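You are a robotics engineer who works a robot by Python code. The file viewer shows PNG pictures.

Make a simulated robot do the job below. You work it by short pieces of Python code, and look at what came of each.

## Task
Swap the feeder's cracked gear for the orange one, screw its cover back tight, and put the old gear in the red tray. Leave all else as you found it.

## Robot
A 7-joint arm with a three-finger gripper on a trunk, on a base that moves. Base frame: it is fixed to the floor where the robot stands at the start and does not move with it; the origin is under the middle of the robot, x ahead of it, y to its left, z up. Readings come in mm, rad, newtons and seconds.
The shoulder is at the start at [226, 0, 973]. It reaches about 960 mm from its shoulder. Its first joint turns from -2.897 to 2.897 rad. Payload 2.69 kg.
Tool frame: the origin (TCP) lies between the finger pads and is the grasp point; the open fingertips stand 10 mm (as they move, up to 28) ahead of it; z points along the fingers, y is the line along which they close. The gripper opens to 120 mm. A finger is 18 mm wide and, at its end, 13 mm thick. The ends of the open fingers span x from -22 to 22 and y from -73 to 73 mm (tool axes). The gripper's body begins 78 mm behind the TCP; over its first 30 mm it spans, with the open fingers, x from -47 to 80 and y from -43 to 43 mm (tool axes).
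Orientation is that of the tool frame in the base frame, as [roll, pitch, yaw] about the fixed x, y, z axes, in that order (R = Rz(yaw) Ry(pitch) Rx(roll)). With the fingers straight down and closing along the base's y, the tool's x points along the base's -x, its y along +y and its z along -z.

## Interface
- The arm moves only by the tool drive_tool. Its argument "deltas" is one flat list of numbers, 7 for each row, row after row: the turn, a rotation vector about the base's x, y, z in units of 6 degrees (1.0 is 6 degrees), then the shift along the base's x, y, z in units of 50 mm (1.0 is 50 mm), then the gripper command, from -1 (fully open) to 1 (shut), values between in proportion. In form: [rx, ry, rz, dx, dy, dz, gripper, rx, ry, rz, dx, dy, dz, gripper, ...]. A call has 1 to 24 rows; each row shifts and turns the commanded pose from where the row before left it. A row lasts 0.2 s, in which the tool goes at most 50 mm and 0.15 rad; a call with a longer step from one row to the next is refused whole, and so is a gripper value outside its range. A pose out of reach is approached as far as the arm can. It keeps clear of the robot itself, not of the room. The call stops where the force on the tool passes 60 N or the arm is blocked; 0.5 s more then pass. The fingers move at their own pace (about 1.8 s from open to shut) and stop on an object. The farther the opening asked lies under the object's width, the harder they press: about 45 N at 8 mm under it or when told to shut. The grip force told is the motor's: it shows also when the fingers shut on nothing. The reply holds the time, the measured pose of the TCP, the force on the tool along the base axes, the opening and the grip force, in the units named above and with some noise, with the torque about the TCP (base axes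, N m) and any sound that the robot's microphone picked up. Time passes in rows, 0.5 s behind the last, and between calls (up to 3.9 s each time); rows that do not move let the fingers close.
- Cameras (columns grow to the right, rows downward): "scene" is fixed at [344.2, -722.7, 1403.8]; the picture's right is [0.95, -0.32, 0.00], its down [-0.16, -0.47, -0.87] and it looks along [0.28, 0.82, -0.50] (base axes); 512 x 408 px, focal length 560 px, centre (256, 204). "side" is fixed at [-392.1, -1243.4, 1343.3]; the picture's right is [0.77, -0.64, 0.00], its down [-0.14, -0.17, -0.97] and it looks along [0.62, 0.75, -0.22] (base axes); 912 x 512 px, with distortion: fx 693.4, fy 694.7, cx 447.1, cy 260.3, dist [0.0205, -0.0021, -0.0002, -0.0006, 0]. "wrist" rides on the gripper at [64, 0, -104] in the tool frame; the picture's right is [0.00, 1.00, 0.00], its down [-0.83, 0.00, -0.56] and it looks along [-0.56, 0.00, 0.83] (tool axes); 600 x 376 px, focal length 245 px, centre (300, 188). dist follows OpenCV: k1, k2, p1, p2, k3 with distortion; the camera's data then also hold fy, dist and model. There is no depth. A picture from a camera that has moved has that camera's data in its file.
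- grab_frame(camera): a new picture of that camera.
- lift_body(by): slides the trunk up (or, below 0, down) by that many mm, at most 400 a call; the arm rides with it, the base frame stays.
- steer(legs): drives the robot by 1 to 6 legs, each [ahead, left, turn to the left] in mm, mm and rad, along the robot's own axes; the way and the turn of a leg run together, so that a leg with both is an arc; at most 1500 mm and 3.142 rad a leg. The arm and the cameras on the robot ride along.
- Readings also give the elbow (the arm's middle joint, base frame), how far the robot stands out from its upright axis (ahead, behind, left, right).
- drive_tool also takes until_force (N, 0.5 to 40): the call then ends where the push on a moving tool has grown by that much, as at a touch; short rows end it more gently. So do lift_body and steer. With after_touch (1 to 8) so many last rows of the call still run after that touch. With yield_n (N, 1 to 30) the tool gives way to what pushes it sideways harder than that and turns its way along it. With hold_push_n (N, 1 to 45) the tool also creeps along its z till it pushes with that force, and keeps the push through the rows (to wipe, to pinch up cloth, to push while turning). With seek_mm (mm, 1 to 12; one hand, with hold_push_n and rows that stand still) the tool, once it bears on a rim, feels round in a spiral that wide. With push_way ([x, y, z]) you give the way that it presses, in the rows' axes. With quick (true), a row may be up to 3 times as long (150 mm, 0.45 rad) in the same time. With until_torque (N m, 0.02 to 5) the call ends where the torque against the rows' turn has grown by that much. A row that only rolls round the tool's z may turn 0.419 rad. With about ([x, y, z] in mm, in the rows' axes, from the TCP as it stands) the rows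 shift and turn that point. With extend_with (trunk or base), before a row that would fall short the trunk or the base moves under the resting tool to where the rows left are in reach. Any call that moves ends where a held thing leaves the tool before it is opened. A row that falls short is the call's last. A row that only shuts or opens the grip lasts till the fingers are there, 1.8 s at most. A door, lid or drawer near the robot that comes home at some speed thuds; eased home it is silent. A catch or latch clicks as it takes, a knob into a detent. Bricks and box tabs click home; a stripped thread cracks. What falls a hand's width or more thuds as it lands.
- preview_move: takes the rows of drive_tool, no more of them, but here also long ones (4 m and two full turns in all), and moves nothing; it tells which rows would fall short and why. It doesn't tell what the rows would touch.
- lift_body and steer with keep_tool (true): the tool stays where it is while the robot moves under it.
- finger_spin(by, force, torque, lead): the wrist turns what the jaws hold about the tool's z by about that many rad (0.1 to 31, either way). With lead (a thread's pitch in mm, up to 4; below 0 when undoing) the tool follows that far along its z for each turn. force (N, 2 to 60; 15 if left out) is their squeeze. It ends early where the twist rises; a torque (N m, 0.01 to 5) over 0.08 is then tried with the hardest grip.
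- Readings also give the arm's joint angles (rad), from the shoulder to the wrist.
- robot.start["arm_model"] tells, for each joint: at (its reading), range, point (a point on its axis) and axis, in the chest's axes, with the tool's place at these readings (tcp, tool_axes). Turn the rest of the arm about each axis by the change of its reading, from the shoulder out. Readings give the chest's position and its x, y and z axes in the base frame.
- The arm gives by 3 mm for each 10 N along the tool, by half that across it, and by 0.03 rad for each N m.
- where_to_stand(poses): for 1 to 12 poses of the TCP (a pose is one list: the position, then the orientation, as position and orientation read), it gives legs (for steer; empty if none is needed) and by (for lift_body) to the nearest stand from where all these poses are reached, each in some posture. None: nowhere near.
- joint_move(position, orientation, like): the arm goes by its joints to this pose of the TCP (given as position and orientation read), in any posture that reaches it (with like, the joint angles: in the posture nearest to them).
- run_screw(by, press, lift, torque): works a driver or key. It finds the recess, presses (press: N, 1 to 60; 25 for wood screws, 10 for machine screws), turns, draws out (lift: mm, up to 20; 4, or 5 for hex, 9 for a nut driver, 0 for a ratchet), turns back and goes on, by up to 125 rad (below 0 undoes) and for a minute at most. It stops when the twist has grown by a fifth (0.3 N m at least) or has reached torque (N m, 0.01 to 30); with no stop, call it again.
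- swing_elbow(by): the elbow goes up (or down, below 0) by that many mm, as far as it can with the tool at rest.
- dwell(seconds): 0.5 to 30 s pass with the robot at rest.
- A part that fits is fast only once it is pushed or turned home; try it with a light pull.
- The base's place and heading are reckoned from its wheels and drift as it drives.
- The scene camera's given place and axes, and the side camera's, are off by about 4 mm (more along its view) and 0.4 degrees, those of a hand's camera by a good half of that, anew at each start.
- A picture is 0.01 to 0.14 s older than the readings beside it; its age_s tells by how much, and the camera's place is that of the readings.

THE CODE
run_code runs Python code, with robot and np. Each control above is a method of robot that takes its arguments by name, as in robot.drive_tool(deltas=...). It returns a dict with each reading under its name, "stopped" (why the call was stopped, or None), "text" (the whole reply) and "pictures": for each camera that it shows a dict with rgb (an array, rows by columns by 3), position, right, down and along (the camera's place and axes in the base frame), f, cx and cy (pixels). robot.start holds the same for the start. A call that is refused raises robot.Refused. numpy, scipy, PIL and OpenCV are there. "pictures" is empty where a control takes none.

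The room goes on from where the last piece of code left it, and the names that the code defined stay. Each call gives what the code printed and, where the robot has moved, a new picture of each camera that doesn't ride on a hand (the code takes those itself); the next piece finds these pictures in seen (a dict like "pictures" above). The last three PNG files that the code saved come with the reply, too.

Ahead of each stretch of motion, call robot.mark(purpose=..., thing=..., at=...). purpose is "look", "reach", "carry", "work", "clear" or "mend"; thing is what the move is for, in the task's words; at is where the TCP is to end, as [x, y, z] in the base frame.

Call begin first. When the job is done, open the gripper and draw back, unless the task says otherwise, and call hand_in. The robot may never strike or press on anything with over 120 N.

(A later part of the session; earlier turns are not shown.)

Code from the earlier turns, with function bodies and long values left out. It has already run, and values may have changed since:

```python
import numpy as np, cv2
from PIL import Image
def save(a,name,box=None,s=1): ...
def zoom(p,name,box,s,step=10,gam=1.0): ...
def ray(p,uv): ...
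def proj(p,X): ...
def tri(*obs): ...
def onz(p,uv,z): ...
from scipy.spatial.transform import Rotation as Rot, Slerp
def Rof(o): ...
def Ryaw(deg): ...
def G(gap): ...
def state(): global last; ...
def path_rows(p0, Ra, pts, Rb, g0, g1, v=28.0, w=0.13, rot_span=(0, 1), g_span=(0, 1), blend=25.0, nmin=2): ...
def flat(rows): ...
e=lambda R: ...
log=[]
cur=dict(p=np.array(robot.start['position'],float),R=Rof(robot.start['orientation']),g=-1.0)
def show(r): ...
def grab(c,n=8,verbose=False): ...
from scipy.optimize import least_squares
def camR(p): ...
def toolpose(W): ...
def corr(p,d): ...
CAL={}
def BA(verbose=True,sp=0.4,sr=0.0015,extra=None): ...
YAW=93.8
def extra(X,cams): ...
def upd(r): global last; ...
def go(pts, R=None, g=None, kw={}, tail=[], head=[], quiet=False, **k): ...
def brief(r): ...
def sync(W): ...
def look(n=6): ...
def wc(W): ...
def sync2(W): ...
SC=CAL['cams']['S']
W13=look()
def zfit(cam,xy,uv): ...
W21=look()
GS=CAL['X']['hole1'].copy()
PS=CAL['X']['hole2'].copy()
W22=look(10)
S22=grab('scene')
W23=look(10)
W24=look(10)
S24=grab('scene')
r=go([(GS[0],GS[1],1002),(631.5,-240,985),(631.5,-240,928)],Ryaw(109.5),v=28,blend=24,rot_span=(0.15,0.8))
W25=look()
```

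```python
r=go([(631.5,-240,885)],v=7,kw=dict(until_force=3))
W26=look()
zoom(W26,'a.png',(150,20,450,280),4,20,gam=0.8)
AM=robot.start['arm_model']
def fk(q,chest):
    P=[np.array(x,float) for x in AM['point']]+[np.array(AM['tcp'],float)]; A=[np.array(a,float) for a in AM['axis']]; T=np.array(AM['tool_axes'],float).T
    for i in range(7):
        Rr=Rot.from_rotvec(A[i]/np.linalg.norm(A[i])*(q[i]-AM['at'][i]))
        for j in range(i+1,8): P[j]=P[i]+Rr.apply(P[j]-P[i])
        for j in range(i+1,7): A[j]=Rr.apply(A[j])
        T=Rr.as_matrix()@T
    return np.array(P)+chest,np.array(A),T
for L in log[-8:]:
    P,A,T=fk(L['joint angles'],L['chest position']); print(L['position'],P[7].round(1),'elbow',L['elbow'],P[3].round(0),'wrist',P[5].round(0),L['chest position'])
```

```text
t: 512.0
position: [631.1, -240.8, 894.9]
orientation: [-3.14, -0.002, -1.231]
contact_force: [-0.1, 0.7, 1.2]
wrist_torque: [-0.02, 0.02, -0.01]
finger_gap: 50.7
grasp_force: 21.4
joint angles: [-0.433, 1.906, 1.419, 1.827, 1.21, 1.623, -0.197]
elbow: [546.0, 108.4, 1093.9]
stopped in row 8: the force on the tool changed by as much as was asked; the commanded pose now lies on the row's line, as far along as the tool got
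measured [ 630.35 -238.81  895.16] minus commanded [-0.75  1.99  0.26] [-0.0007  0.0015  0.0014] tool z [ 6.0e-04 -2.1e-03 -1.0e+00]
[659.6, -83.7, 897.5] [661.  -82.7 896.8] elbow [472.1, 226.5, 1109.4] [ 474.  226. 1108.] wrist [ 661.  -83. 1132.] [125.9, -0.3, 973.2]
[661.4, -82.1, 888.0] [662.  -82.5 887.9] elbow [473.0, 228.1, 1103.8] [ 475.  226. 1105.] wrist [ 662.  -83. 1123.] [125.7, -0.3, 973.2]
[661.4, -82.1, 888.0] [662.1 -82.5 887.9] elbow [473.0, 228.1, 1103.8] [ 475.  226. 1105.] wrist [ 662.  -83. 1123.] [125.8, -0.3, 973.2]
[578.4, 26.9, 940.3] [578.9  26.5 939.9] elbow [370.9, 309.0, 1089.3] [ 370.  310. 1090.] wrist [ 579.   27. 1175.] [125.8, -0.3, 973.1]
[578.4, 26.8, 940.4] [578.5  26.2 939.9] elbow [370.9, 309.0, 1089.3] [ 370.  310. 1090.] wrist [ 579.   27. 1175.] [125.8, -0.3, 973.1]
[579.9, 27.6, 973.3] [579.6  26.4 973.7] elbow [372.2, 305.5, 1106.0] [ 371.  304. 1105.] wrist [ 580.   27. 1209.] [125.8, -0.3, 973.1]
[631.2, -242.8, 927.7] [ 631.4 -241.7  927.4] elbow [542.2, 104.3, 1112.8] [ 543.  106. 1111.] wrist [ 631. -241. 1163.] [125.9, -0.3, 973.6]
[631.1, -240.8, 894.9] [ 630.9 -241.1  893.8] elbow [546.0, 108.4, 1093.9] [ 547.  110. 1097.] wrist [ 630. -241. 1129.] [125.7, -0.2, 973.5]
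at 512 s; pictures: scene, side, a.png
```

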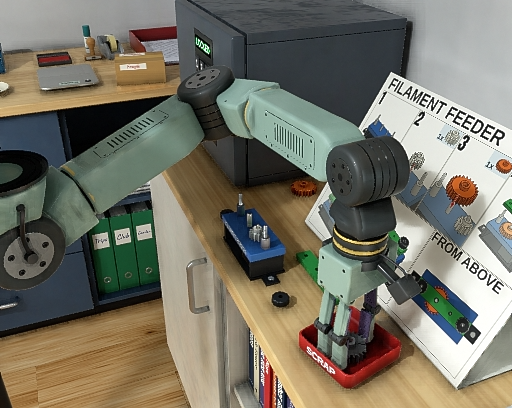

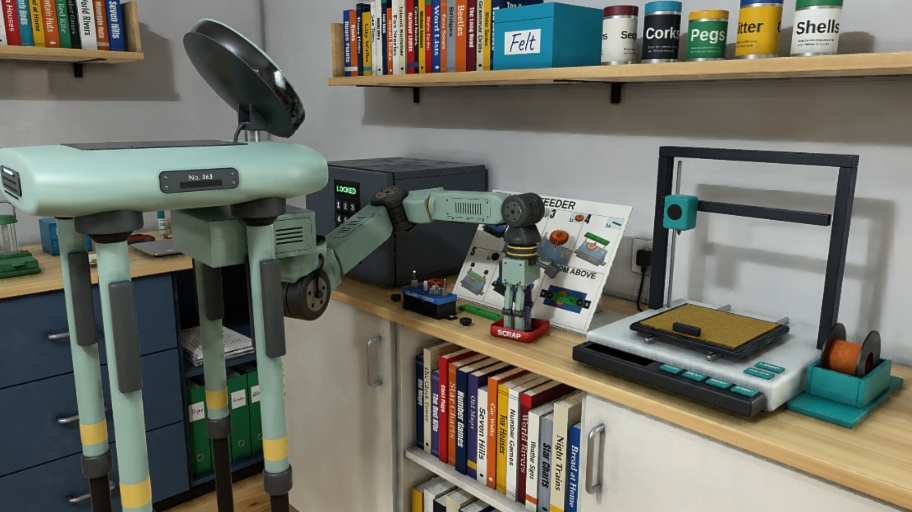

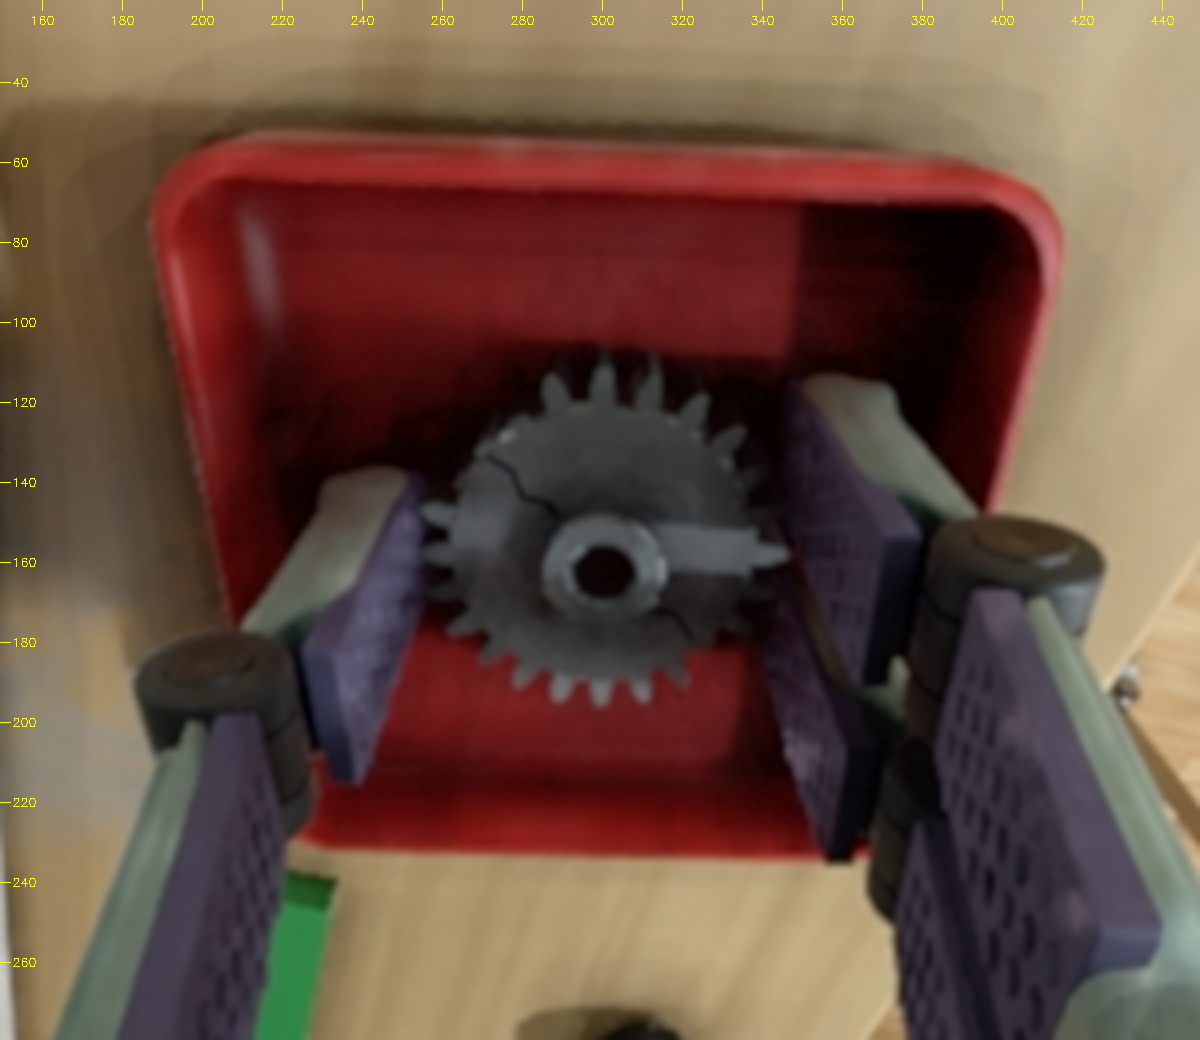

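```python
rng=np.array(AM['range'])
def ik(p,R,q0,chest,w=0.02):
    def f(q):
        P,A,T=fk(q,chest); return np.r_[(P[7]-p),200*Rot.from_matrix(T@R.as_matrix().T).as_rotvec(),w*100*(q-q0)]
    s=least_squares(f,np.clip(q0,rng[:,0]+1e-3,rng[:,1]-1e-3),bounds=(rng[:,0],rng[:,1])); return s.x,np.linalg.norm(s.fun[:6])
th=np.radians(3.8); ax=np.array([np.cos(th),np.sin(th)]); ay=np.array([-np.sin(th),np.cos(th)])
def dsafe(X):
    d=X[:2]-[620,250]; a=d@ax; b=d@ay
    return np.linalg.norm([max(-a,0,a-400),max(-b,0,b-400),max(X[2]-1168,0)])
def clear(P): return min(dsafe(P[3]+(P[5]-P[3])*t) for t in np.linspace(0,1,30))
OG=np.array([747,193,890.])
for dy in (0,-120,-170,-200):
    q=np.array([-1.23,1.9,1.07,2.08,1.03,1.81,0.49]); ch=np.array([126,dy,973.])
    for q2 in (1.65,1.9,2.14):
        q0=q.copy(); q0[1]=q2
        def f(q):
            P,A,T=fk(q,ch); return np.r_[(P[7]-OG),200*Rot.from_matrix(T@Ryaw(70).as_matrix().T).as_rotvec(),100*(q[1]-q2)]
        s=least_squares(f,q0,bounds=(rng[:,0],rng[:,1])); P,A,T=fk(s.x,ch)
        print(dy,s.x.round(2),round(np.linalg.norm(s.fun),1),'elbow',P[3].round(0),'axis6',A[5].round(2),'forearm axis to safe',round(clear(P)))
```

```text
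0 [-1.09  1.65  1.26  1.49  1.51  1.88  1.49] 0.0 elbow [ 421.  302. 1012.] axis6 [ 0.41  0.91 -0.  ] forearm axis to safe 14
0 [-1.14  1.9   1.53  1.49  1.25  1.64  1.54] 0.0 elbow [ 401.  294. 1091.] axis6 [ 0.37  0.93 -0.  ] forearm axis to safe 19
0 [-1.11  2.14  1.8   1.49  0.98  1.42  1.65] 0.0 elbow [ 393.  260. 1160.] axis6 [ 0.27  0.96 -0.  ] forearm axis to safe 32
-120 [-1.15  1.65  1.26  1.24  1.6   1.89  1.82] 0.0 elbow [ 403.  193. 1012.] axis6 [ 0.1   0.99 -0.  ] forearm axis to safe 57
-120 [-1.18  1.9   1.61  1.24  1.25  1.64  1.86] 0.0 elbow [ 387.  183. 1088.] axis6 [ 0.06  1.   -0.  ] forearm axis to safe 61
-120 [-1.12  2.14  1.98  1.24  0.9   1.43  1.97] 0.0 elbow [ 390.  146. 1155.] axis6 [-0.05  1.   -0.  ] forearm axis to safe 65
-170 [-1.14  1.65  1.24  1.09  1.65  1.9   1.97] 0.0 elbow [ 407.  140. 1013.] axis6 [-0.05  1.   -0.  ] forearm axis to safe 65
-170 [-1.17  1.9   1.66  1.09  1.24  1.65  2.  ] 0.0 elbow [ 393.  130. 1086.] axis6 [-0.08  1.   -0.  ] forearm axis to safe 65
-170 [-1.08  2.14  2.12  1.09  0.81  1.43  2.13] 0.0 elbow [ 401.   92. 1151.] axis6 [-0.21  0.98 -0.  ] forearm axis to safe 65
-200 [-1.11  1.65  1.22  0.97  1.7   1.9   2.07] 0.0 elbow [ 414.  106. 1013.] axis6 [-0.15  0.99 -0.  ] forearm axis to safe 65
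-200 [-1.14  1.9   1.7   0.97  1.22  1.65  2.1 ] 0.0 elbow [ 401.   96. 1085.] axis6 [-0.18  0.98 -0.  ] forearm axis to safe 65
-200 [-1.02  2.14  2.26  0.97  0.71  1.43  2.25] 0.0 elbow [ 413.   55. 1148.] axis6 [-0.32  0.95 -0.  ] forearm axis to safe 65
at 512 s; pictures: none, as the robot has not moved
```

```python
cur['p']=np.array([631.2,-240,894.9]); cur['R']=Rot.from_rotvec([-0.002,-0.001,0.001])*Ryaw(109.5)
robot.mark(purpose='clear',thing='cracked gear',at=[631,-240,950])
r=robot.drive_tool(deltas=[0,0,0,0,0,0,G(59)]); upd(r); cur['g']=G(59); print(r['t'],r['finger_gap'],r['contact_force'])
robot.mark(purpose='reach',thing='orange gear',at=[690,105,1005])
r=go([(631.2,-240,985),(660,-60,1010),(690,105,1005)],Ryaw(70),G(66),v=32,blend=50,rot_span=(0.15,0.95),g_span=(0.2,0.6))
W27=look(); S27=grab('scene')
r=robot.steer(legs=[[0,-160,0]],keep_tool=True); upd(r); print(r['text'])
W28=look(10); S28=grab('scene')
zoom(W27,'a.png',(0,0,600,376),2,50)
zoom(W28,'b.png',(0,0,600,376),2,50)
```

```text
512.7 58.8 [-0.2, -0.1, -0.6]
t: 516.6
position: [688.6, 102.5, 1006.5]
orientation: [3.141, 0.003, -1.918]
contact_force: [0.0, -0.2, -0.3]
wrist_torque: [0.02, -0.02, 0.02]
finger_gap: 65.5
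grasp_force: 0.1
joint angles: [-1.101, 1.906, 1.175, 1.635, 1.187, 1.92, 1.248]
elbow: [407.4, 285.1, 1105.4]
measured [ 688.4   102.84 1006.56] minus commanded [-1.6  -2.16  1.56] [ 0.0006 -0.0008  0.0063] tool z [ 8.e-04  6.e-04 -1.e+00]
t: 520.4
position: [688.6, 107.1, 1005.5]
orientation: [3.141, 0.004, -1.914]
contact_force: [0.1, 0.2, -0.5]
wrist_torque: [-0.01, -0.05, 0.01]
finger_gap: 65.5
grasp_force: 0.1
joint angles: [-1.253, 1.862, 1.192, 1.407, 1.325, 1.977, 1.658]
elbow: [360.2, 156.9, 1090.8]
trunk travel left (down, up): [-552.0, 61.0]
robot x, y, heading: [-0.7, -158.4, 0.003]
stands out: [741.0, 306.0, 380.0, 306.0]
chest position: [127.0, -158.4, 974.0]
chest axes: [[1.0, 0.0037, 0.0], [-0.0037, 1.0, -0.0002], [0.0, 0.0002, 1.0]]
measured [ 689.49  108.81 1007.15] minus commanded [-0.51  3.81  2.15] [0.0043 0.0006 0.0105] tool z [-6.0e-04  4.3e-03 -1.0e+00]
at 520 s; pictures: scene, side, a.png, b.png
```

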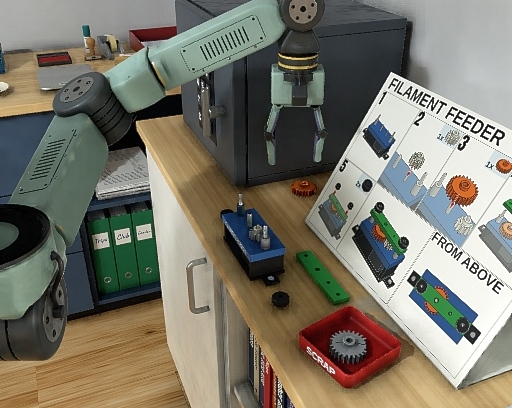

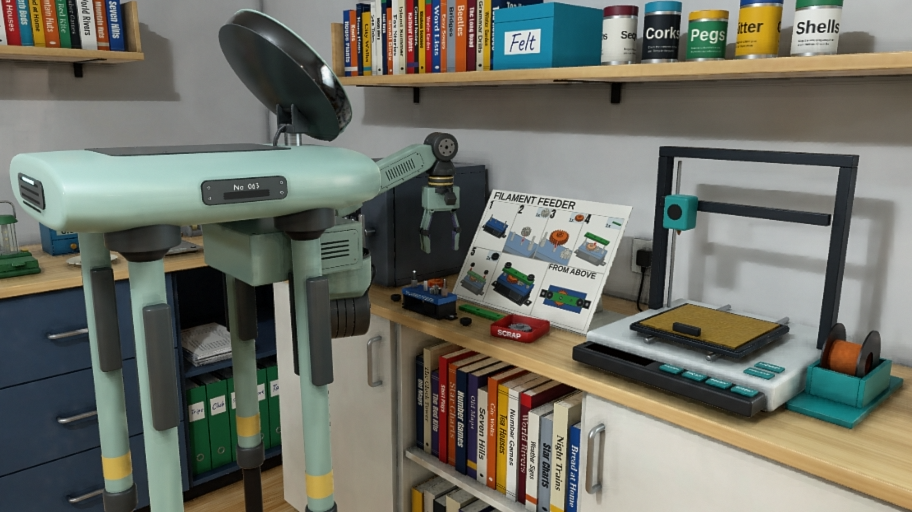

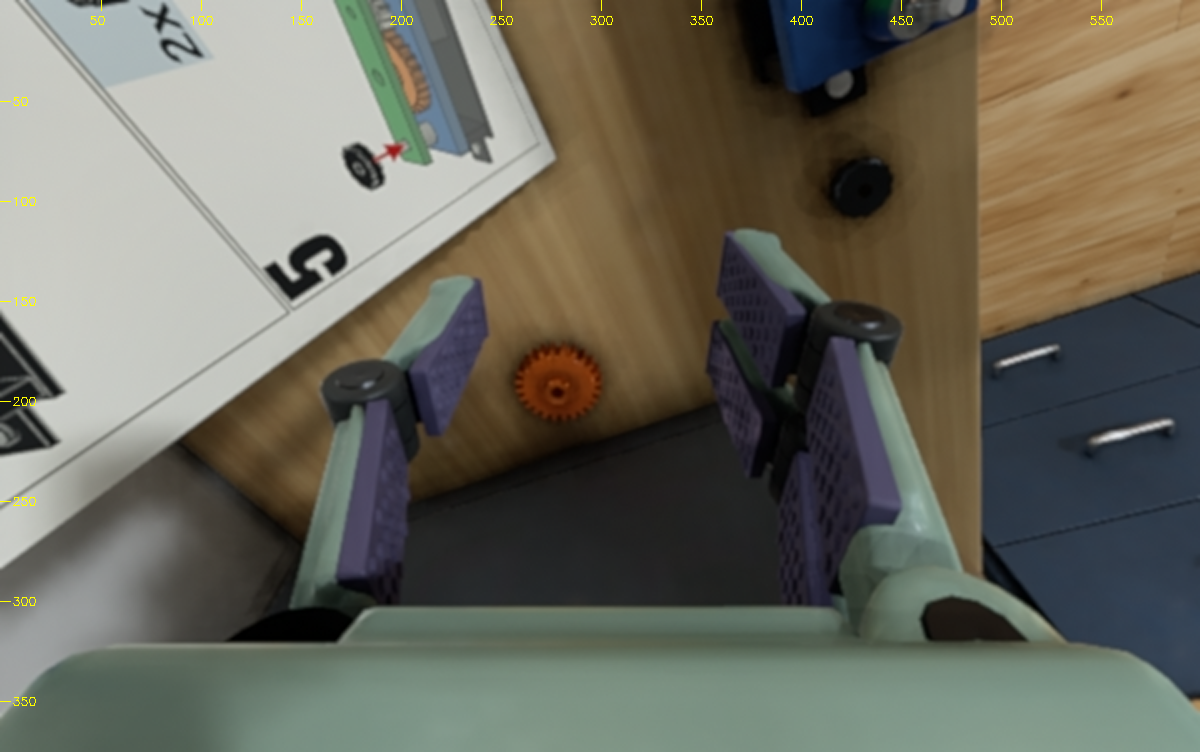

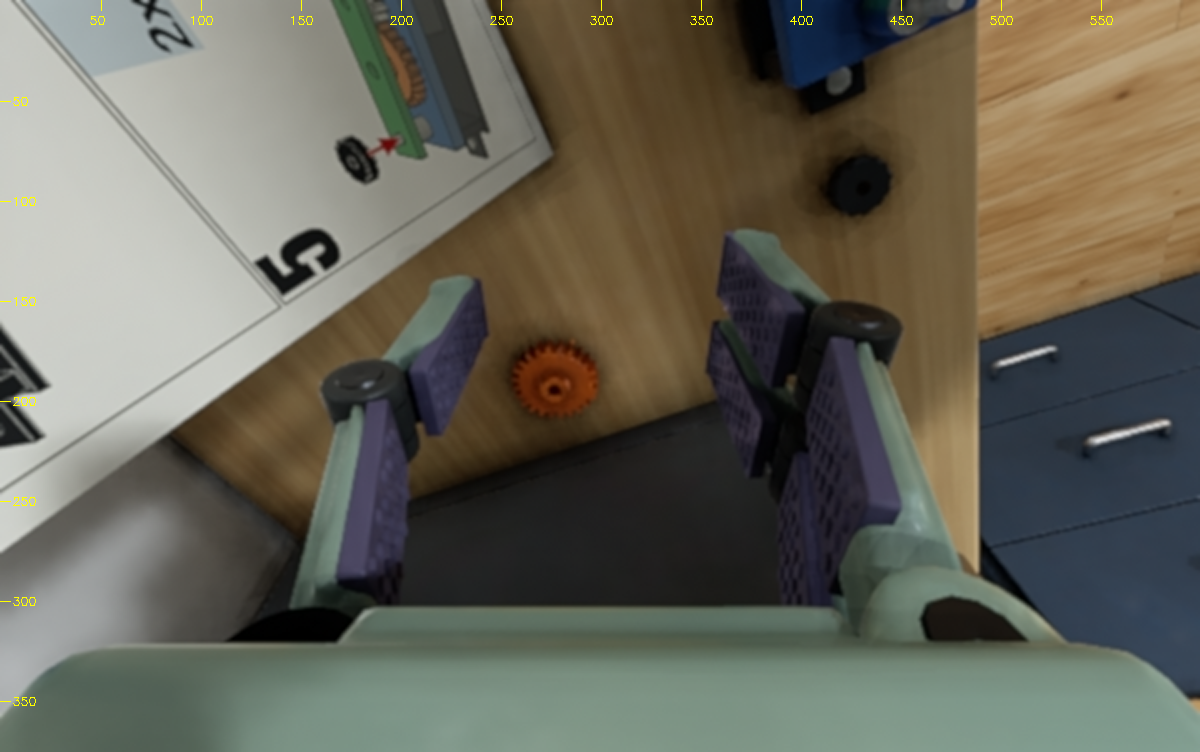

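```python
def projN(p,X):
    d=X-p['position']; z=d@p['along']; return np.stack([p['cx']+p['f']*(d@p['right'])/z,p['cy']+p['f']*(d@p['down'])/z],-1)
def rect(cam,c,z,half=35,s=12,yaw=0,gam=0.7):
    # top view: picture right = -y', up = +x' (axes turned by yaw)
    n=int(2*half*s); g=(np.arange(n)+0.5)/s-half; U,V=np.meshgrid(g,g)
    a=np.radians(yaw); ex=np.array([np.cos(a),np.sin(a),0]); ey=np.array([-np.sin(a),np.cos(a),0])
    X=np.array([c[0],c[1],z])-V[...,None]*ex-U[...,None]*ey
    uv=projN(cam,X).astype(np.float32)
    im=cv2.remap(cam['rgb'],uv[...,0],uv[...,1],cv2.INTER_CUBIC); return (255*(im/255.)**gam).astype(np.uint8)
def samp(cam,X,ch=None):
    uv=projN(cam,X).astype(np.float32); return cv2.remap(cam['rgb'].astype(np.float32),uv[...,0].reshape(1,-1),uv[...,1].reshape(1,-1),cv2.INTER_CUBIC)[0]
def ring(cam,c,z,r,n=720):
    t=np.arange(n)*2*np.pi/n; return t,samp(cam,np.stack([c[0]+r*np.cos(t),c[1]+r*np.sin(t),np.full(n,z)],1))
def marks(im,half,s,rs,teeth=None):
    im=im.copy(); c=int(half*s)
    for r in rs: cv2.circle(im,(c,c),int(r*s),(0,255,255),1)
    if teeth:
        N,ph,r=teeth
        for k in range(N):
            a=np.radians(ph+k*360/N); cv2.circle(im,(int(c-r*np.sin(a)*s),int(c-r*np.cos(a)*s)),3,(0,255,0),-1)
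    return im
zoom(W27,'b.png',(250,165,310,220),14,5); zoom(W28,'c.png',(250,165,310,220),14,5)
ims=[marks(rect(wc(W),(747,193),873,32,9),32,9,[26,21.5]) for W in (W27,W28,W13)]
Image.fromarray(np.hstack(ims)).save('a.png')
for nm,a,b,z in [('nut2',(432,95),(431.3,93.5),876),('blueD',(395,45.5),(394.5,44),910.5),('poster',(277,79.5),(275.5,77.5),864),('hub',(278.5,196),(277,194.5),879)]:
    print(nm,onz(wc(W27),a,z),onz(wc(W28),b,z))
```

```text
nut2 [571.8 136.  876. ] [572.8 140.7 876. ]
blueD [608.6  78.7 910.5] [609.7  83.7 910.5]
poster [702.   77.9 864. ] [703.7  82.4 864. ]
hub [746.6 192.6 879. ] [748.3 197.3 879. ]
at 520 s; pictures: b.png, c.png, a.png
```

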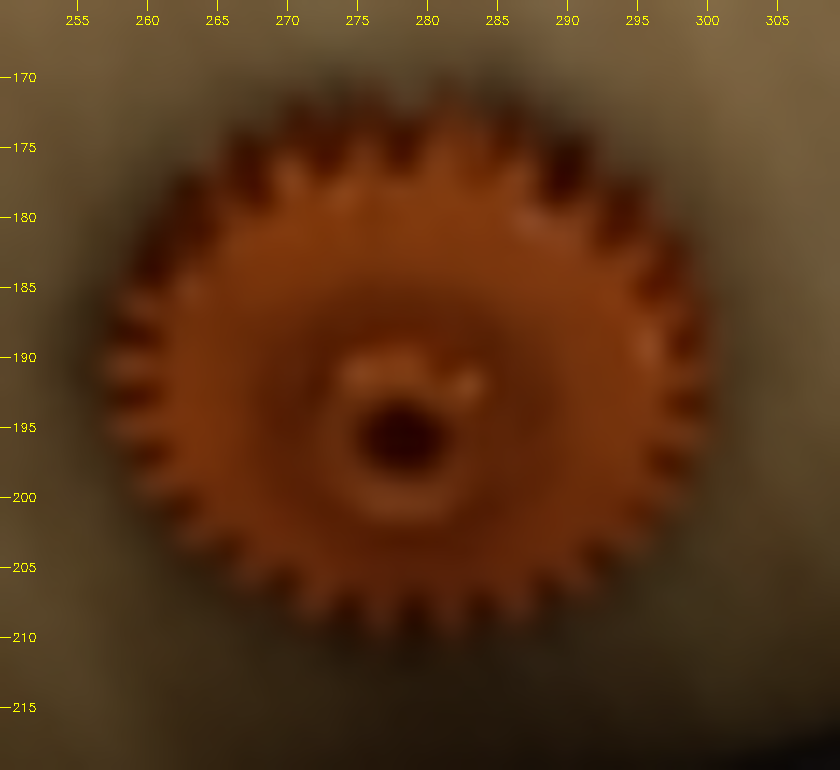

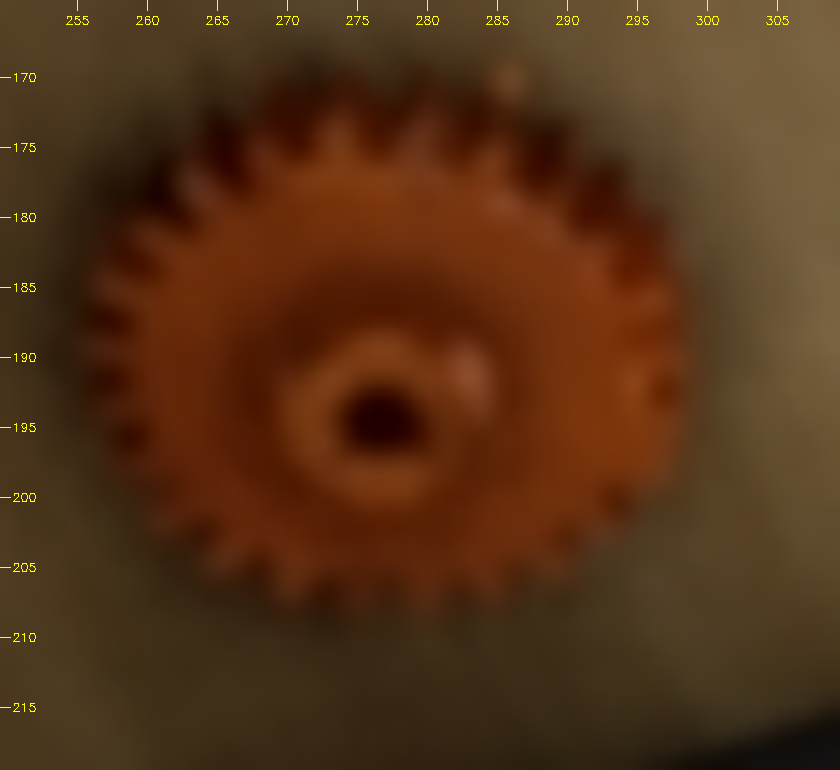

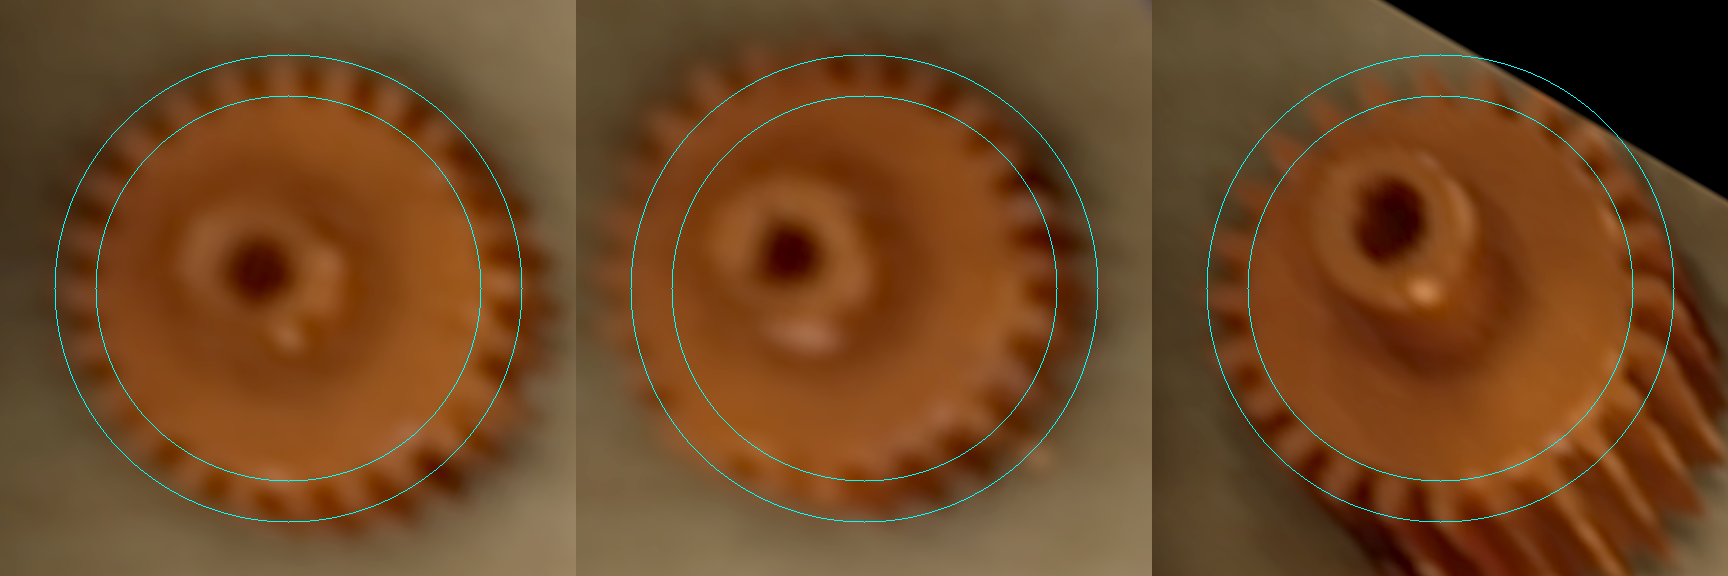

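```python
def phase(cam,c,z,r,N,sector=None,ch=0):
    t,v=ring(cam,c,z,r); f=v[:,ch].astype(float)
    from scipy.ndimage import uniform_filter1d
    f=f-uniform_filter1d(f,720//N,mode='wrap')
    w=np.ones(720) if sector is None else (np.abs((np.degrees(t)-sector[0]+180)%360-180)<sector[1])*1.
    h=(f*w*np.exp(1j*N*t)).sum()/w.sum(); return round(np.degrees(np.angle(h))/N,2),round(abs(h),1)
for W,c in ((W27,(746.6,192.8)),(W28,(748.3,197.4)),(W13,(746.3,193.6))):
    print([phase(wc(W),c,873,23.6,24,s) for s in (None,(0,45),(90,45),(180,45),(270,45))])
print('pinion',[phase(wc(W24),PS,922.5,r,12) for r in (11,12)],[phase(wc(W23),PS,922.5,r,12,(270,100)) for r in (11,12)])
print('old gear',phase(wc(W22),GS,922.5,23.6,24,(90,80)))
```

```text
[(np.float64(1.61), np.float64(6.9)), (np.float64(1.58), np.float64(7.8)), (np.float64(0.92), np.float64(6.3)), (np.float64(1.86), np.float64(6.7)), (np.float64(2.05), np.float64(7.0))]
[(np.float64(1.96), np.float64(4.6)), (np.float64(2.53), np.float64(5.0)), (np.float64(0.04), np.float64(3.8)), (np.float64(1.03), np.float64(3.4)), (np.float64(2.86), np.float64(8.1))]
[(np.float64(1.58), np.float64(9.1)), (np.float64(1.5), np.float64(7.4)), (np.float64(1.65), np.float64(8.4)), (np.float64(2.31), np.float64(10.6)), (np.float64(0.91), np.float64(10.8))]
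pinion [(np.float64(-12.1), np.float64(7.9)), (np.float64(-12.15), np.float64(10.2))] [(np.float64(13.51), np.float64(10.0)), (np.float64(14.98), np.float64(14.6))]
old gear (np.float64(4.51), np.float64(2.1))
at 520 s; pictures: none, as the robot has not moved
```

```python
sync2(W28); print(cur['p'])
DR=np.array([1.0,4.2,0])
OG=np.array([748.0,196.9])
robot.mark(purpose='reach',thing='orange gear',at=[748,197,890.5])
rows=path_rows(cur['p'],cur['R'],[(OG[0],OG[1],985),(OG[0],OG[1],890.7)],Ryaw(76.7),cur['g'],cur['g'],v=20,blend=40,rot_span=(0,0.6))
print(robot.preview_move(deltas=flat(rows))['text'])
r=go([(OG[0],OG[1],985),(OG[0],OG[1],890.7)],Ryaw(76.7),v=20,blend=40,rot_span=(0,0.6))
W29=look(10); S29=grab('scene')
zoom(W29,'a.png',(225,85,375,225),7,10,gam=0.7)
zoom(S29,'b.png',(230,0,400,230),4.5,10,gam=0.7)
```

```text
[ 689.19573423  108.40658747 1006.77351347]
every row is in reach
t: 523.4
position: [748.3, 195.3, 891.3]
orientation: [3.139, -0.002, -1.803]
contact_force: [-0.8, -0.8, 0.0]
wrist_torque: [0.03, 0.01, -0.01]
finger_gap: 65.5
grasp_force: 0.2
joint angles: [-1.162, 1.758, 1.426, 1.117, 1.463, 1.785, 1.827]
elbow: [398.5, 153.6, 1045.0]
measured [749.24 195.93 891.13] minus commanded [ 1.24 -0.97  0.43] [-0.0019  0.0038  0.003 ] tool z [-0.0038 -0.0019 -1.    ]
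at 523 s; pictures: scene, side, a.png, b.png
```

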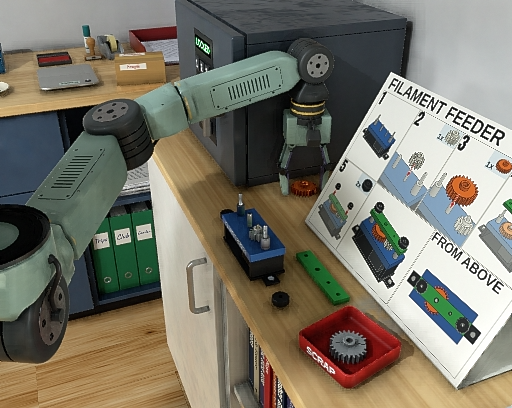

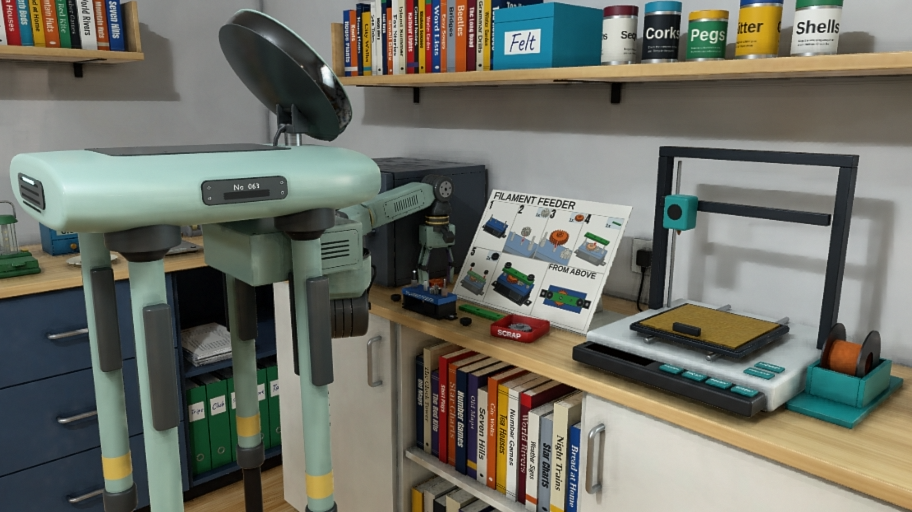

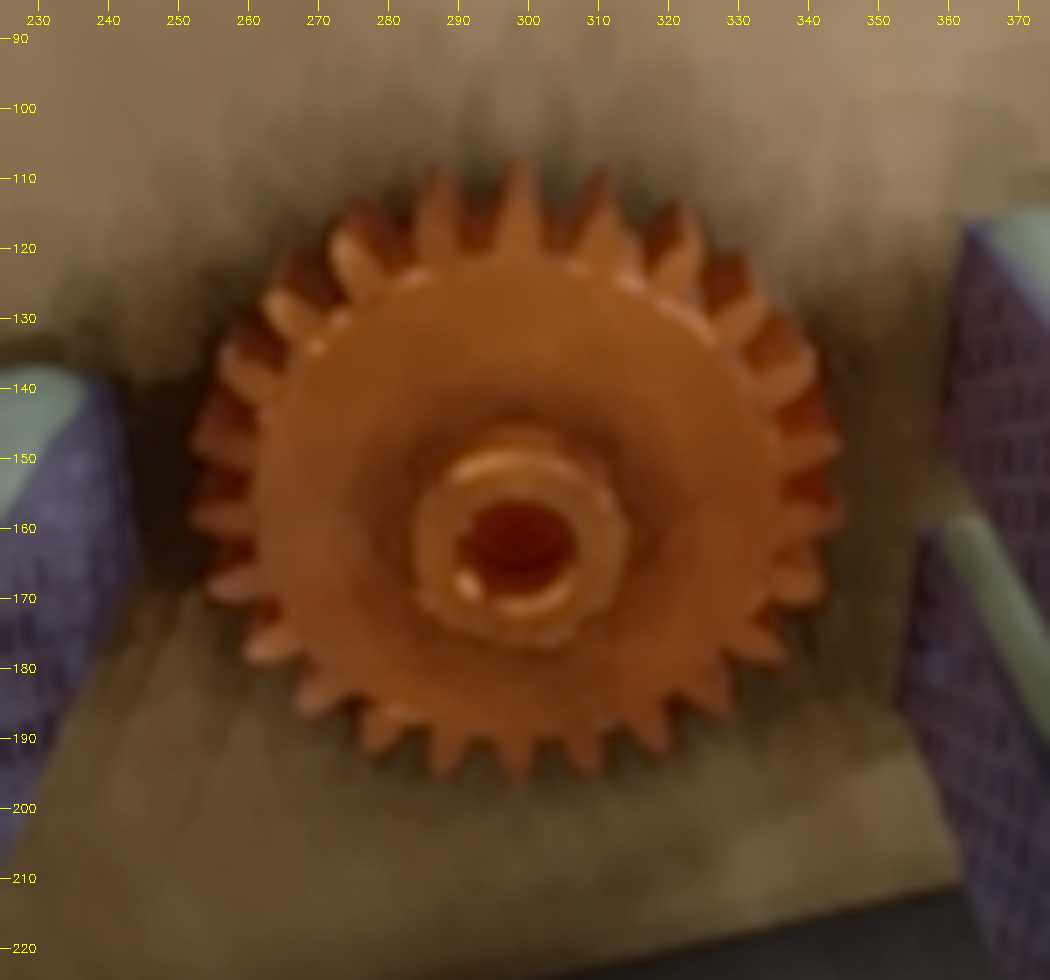

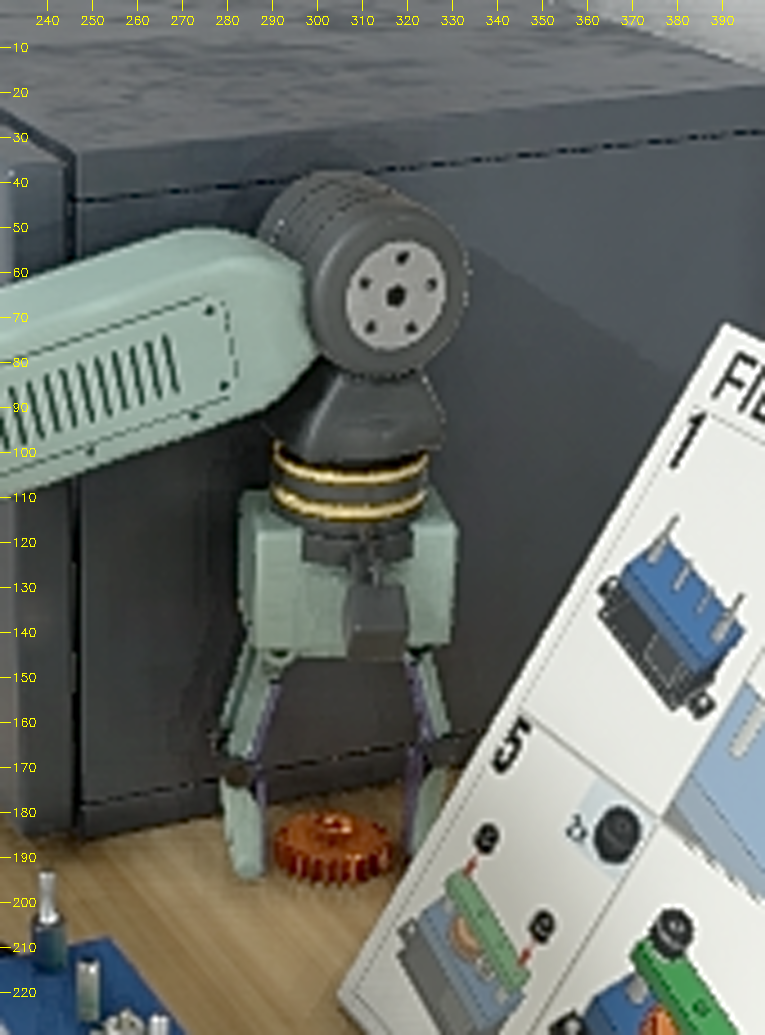

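```python
r=robot.drive_tool(deltas=[0,0,0,0,0,0,G(43)]); upd(r); cur['g']=G(43); brief(r)
W30=look(10)
T=GS+DR
robot.mark(purpose='carry',thing='orange gear',at=[float(T[0]),float(T[1]),941])
r=go([(OG[0],OG[1],1003),(T[0],T[1],1008),(T[0],T[1],973)],Ryaw(YAW),v=26,blend=40,rot_span=(0.35,0.85))
W31=look(12); S31=grab('scene')
zoom(W30,'a.png',(225,85,375,225),6,10,gam=0.7)
zoom(W31,'b.png',(230,0,370,240),5,10,gam=0.7)
zoom(S31,'c.png',(210,165,300,265),10,10,gam=0.7)
```

```text
t: 525.0
position: [748.3, 195.2, 891.5]
orientation: [3.139, -0.002, -1.803]
contact_force: [-0.7, 0.1, 0.2]
mean force: [-0.17, 0.12, 0.26]
wrist_torque: [-0.05, 0.0, 0.01]
finger_gap: 50.7
grasp_force: 34.6
joint angles: [-1.161, 1.758, 1.426, 1.117, 1.463, 1.785, 1.827]
elbow: [398.5, 153.6, 1045.0]
measured [749.25 195.71 891.32] minus commanded [ 1.25 -1.19  0.62] [-0.002   0.0039  0.0027] tool z [-0.0039 -0.002  -1.    ]
t: 529.2
position: [578.7, 28.6, 971.4]
orientation: [3.14, 0.002, -1.506]
contact_force: [-0.4, -0.7, -0.1]
wrist_torque: [-0.01, 0.02, 0.01]
finger_gap: 50.7
grasp_force: 34.3
joint angles: [-1.539, 1.888, 1.141, 1.951, 1.101, 1.827, 0.967]
elbow: [267.4, 177.2, 1100.5]
measured [580.05  29.17 972.76] minus commanded [ 0.03 -1.48 -0.24] [-0.0007  0.002   0.0031] tool z [-2.e-03 -7.e-04 -1.e+00]
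at 529 s; pictures: scene, side, a.png, b.png, c.png
```

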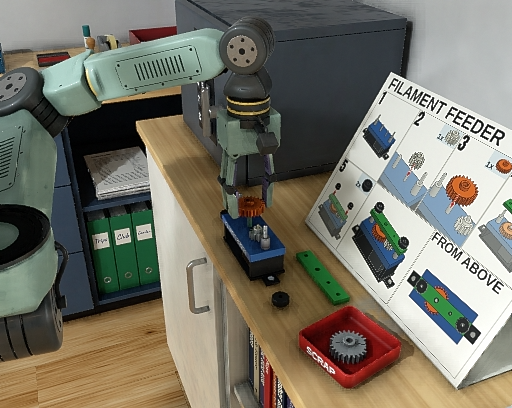

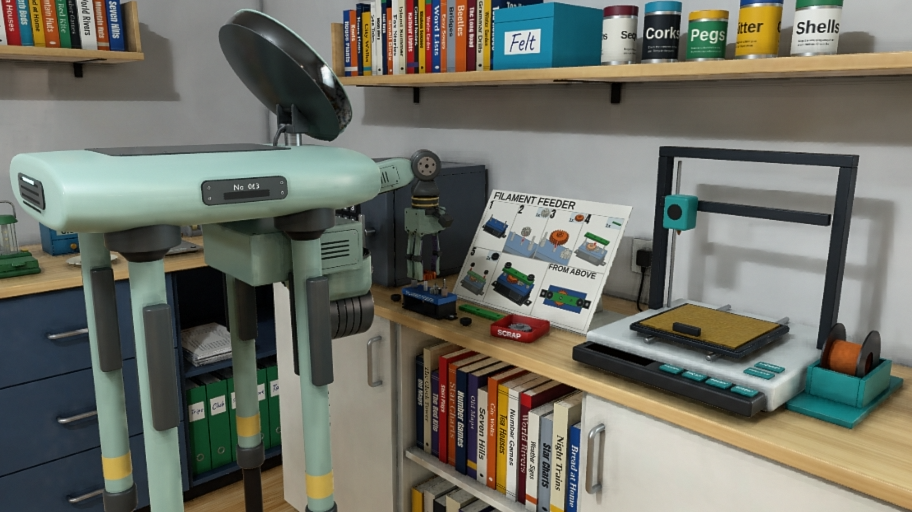

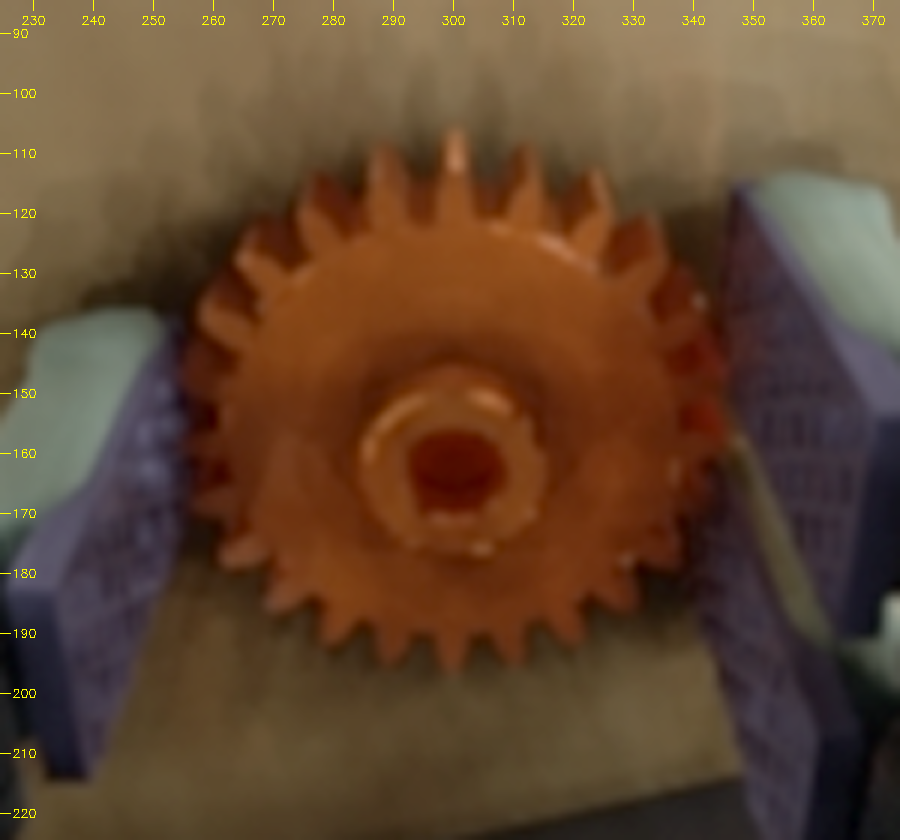

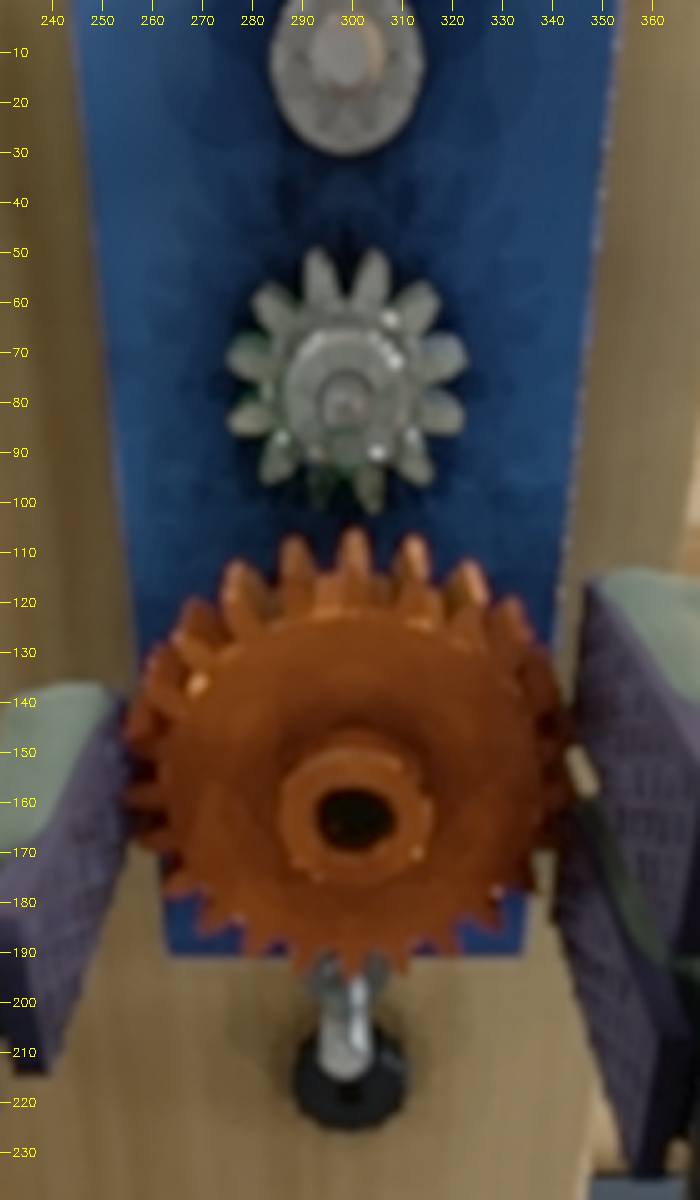

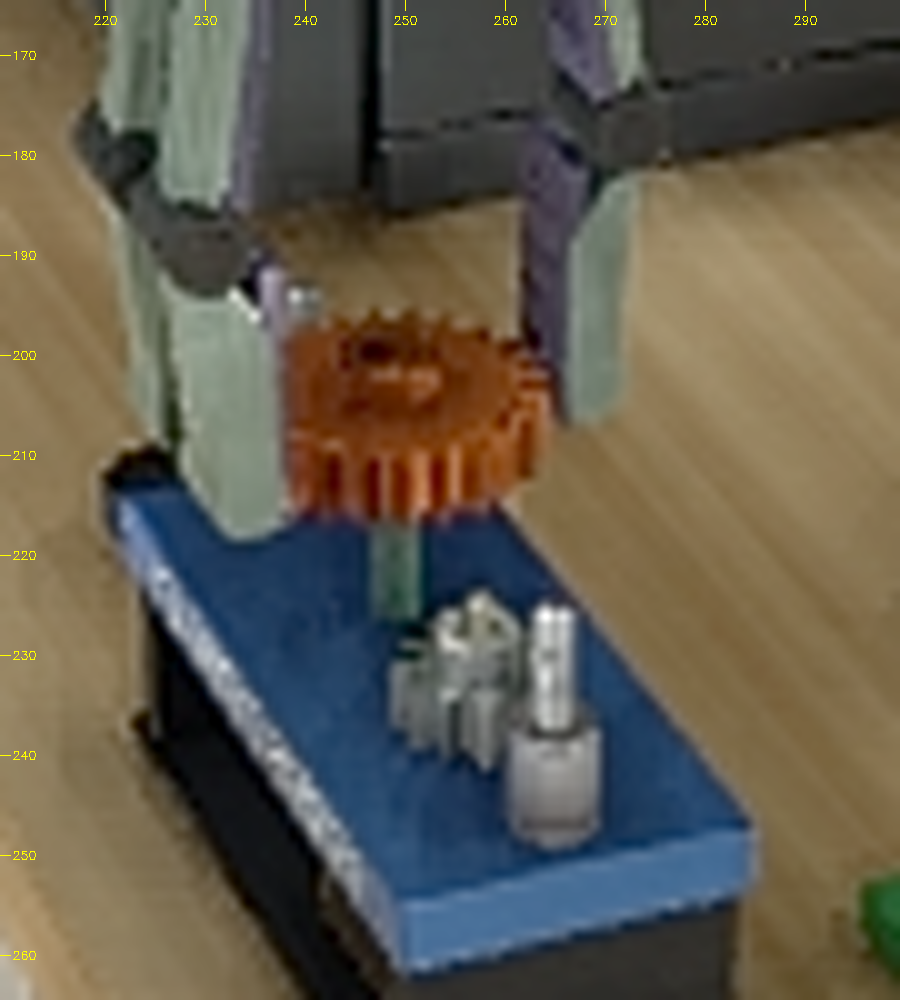

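```python
from scipy.ndimage import map_coordinates, gaussian_filter1d
def edge_at(F,uv,n,span=4):
    # sub-pixel place of the strongest fall of F along n
    s=np.arange(-span-1.5,span+1.51,0.1); t=np.array([-n[1],n[0]])
    prof=np.mean([map_coordinates(F,[uv[1]+s*n[1]+k*t[1],uv[0]+s*n[0]+k*t[0]],order=3,mode='nearest') for k in (-0.7,0,0.7)],0)
    g=-gaussian_filter1d(prof,5,order=1)*10; m=np.abs(s)<=span; i=np.argmax(np.where(m,g,-1e9))
    return uv+s[i]*np.array(n),g[i]
def blue(W):
    a=W['rgb'].astype(float); return 100*(a[...,2]-a[...,0])/(a[...,2]+a[...,0]+15)
def plate_edges(W,uL,uR,vs,far,us):
    F=blue(W); out={}
    out['L']=np.array([edge_at(F,np.array([np.interp(v,*uL),v]),(-1,0))[0] for v in vs[0]])
    out['R']=np.array([edge_at(F,np.array([np.interp(v,*uR),v]),(1,0))[0] for v in vs[1]])
    out['F']=np.array([edge_at(F,np.array([u,far],float),(0,1),3)[0] for u in us])
    return out
def circ_edge(F,c,ru,rv,angs,span=2.5):
    pts=[]
    for a in np.radians(angs):
        n=np.array([np.cos(a)/ru,np.sin(a)/rv]); n/=np.linalg.norm(n)
        p,g=edge_at(F,np.array(c)+[ru*np.cos(a),rv*np.sin(a)],n,span); pts.append(p)
    return np.array(pts)
E={}
E['W23']=plate_edges(W23,([0,215],[234,258.5]),([0,215],[366,340]),(list(range(5,125,8))+[190,198,206],list(range(5,100,8))+[200,208]),215,[263,270,277,283,316,323,330,335])
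E['W24']=plate_edges(W24,([0,188],[248,265.5]),([0,188],[356,336]),(list(range(5,125,8)),list(range(5,115,8))),188.5,[267,269,271,328,331,333])
E['W31']=plate_edges(W31,([0,190],[244,263]),([0,190],[354,334.5]),(list(range(5,125,8)),list(range(5,115,8))),191,[266,269,272,275,326,329,332])
E['W23']['P']=circ_edge(-blue(W23),(300,9.5),18.5,21,range(-10,191,15))
E['W24']['P']=circ_edge(-blue(W24),(302,11),14.7,18,range(-20,201,15))
E['W31']['P']=circ_edge(-blue(W31),(299,12),15.2,18.3,range(-20,201,15))
ims=[]
for k,W in (('W23',W23),('W24',W24),('W31',W31)):
    im=cv2.resize(W['rgb'][0:230,225:375],None,fx=4,fy=4,interpolation=cv2.INTER_CUBIC)
    for v in E[k].values():
        for p in v: cv2.circle(im,(int((p[0]-225+.5)*4),int((p[1]+.5)*4)),2,(255,0,0),-1)
    ims.append(im)
Image.fromarray(np.hstack(ims)).save('a.png')
def crop(W,box,s,gam=0.7):
    zoom(W,'tmp.png',box,s,5,gam); return np.array(Image.open('tmp.png'))
Image.fromarray(np.hstack([crop(W23,(280,72,320,112),15),crop(W24,(280,58,320,98),15),crop(W31,(280,58,320,98),15)])).save('b.png')
Image.fromarray(np.hstack([crop(W23,(280,142,320,182),15),crop(W24,(280,142,320,182),15),crop(W31,(280,142,320,182),15)])).save('c.png')
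import os; os.remove('tmp.png')
```

```text
at 529 s; pictures: a.png, b.png, c.png
```

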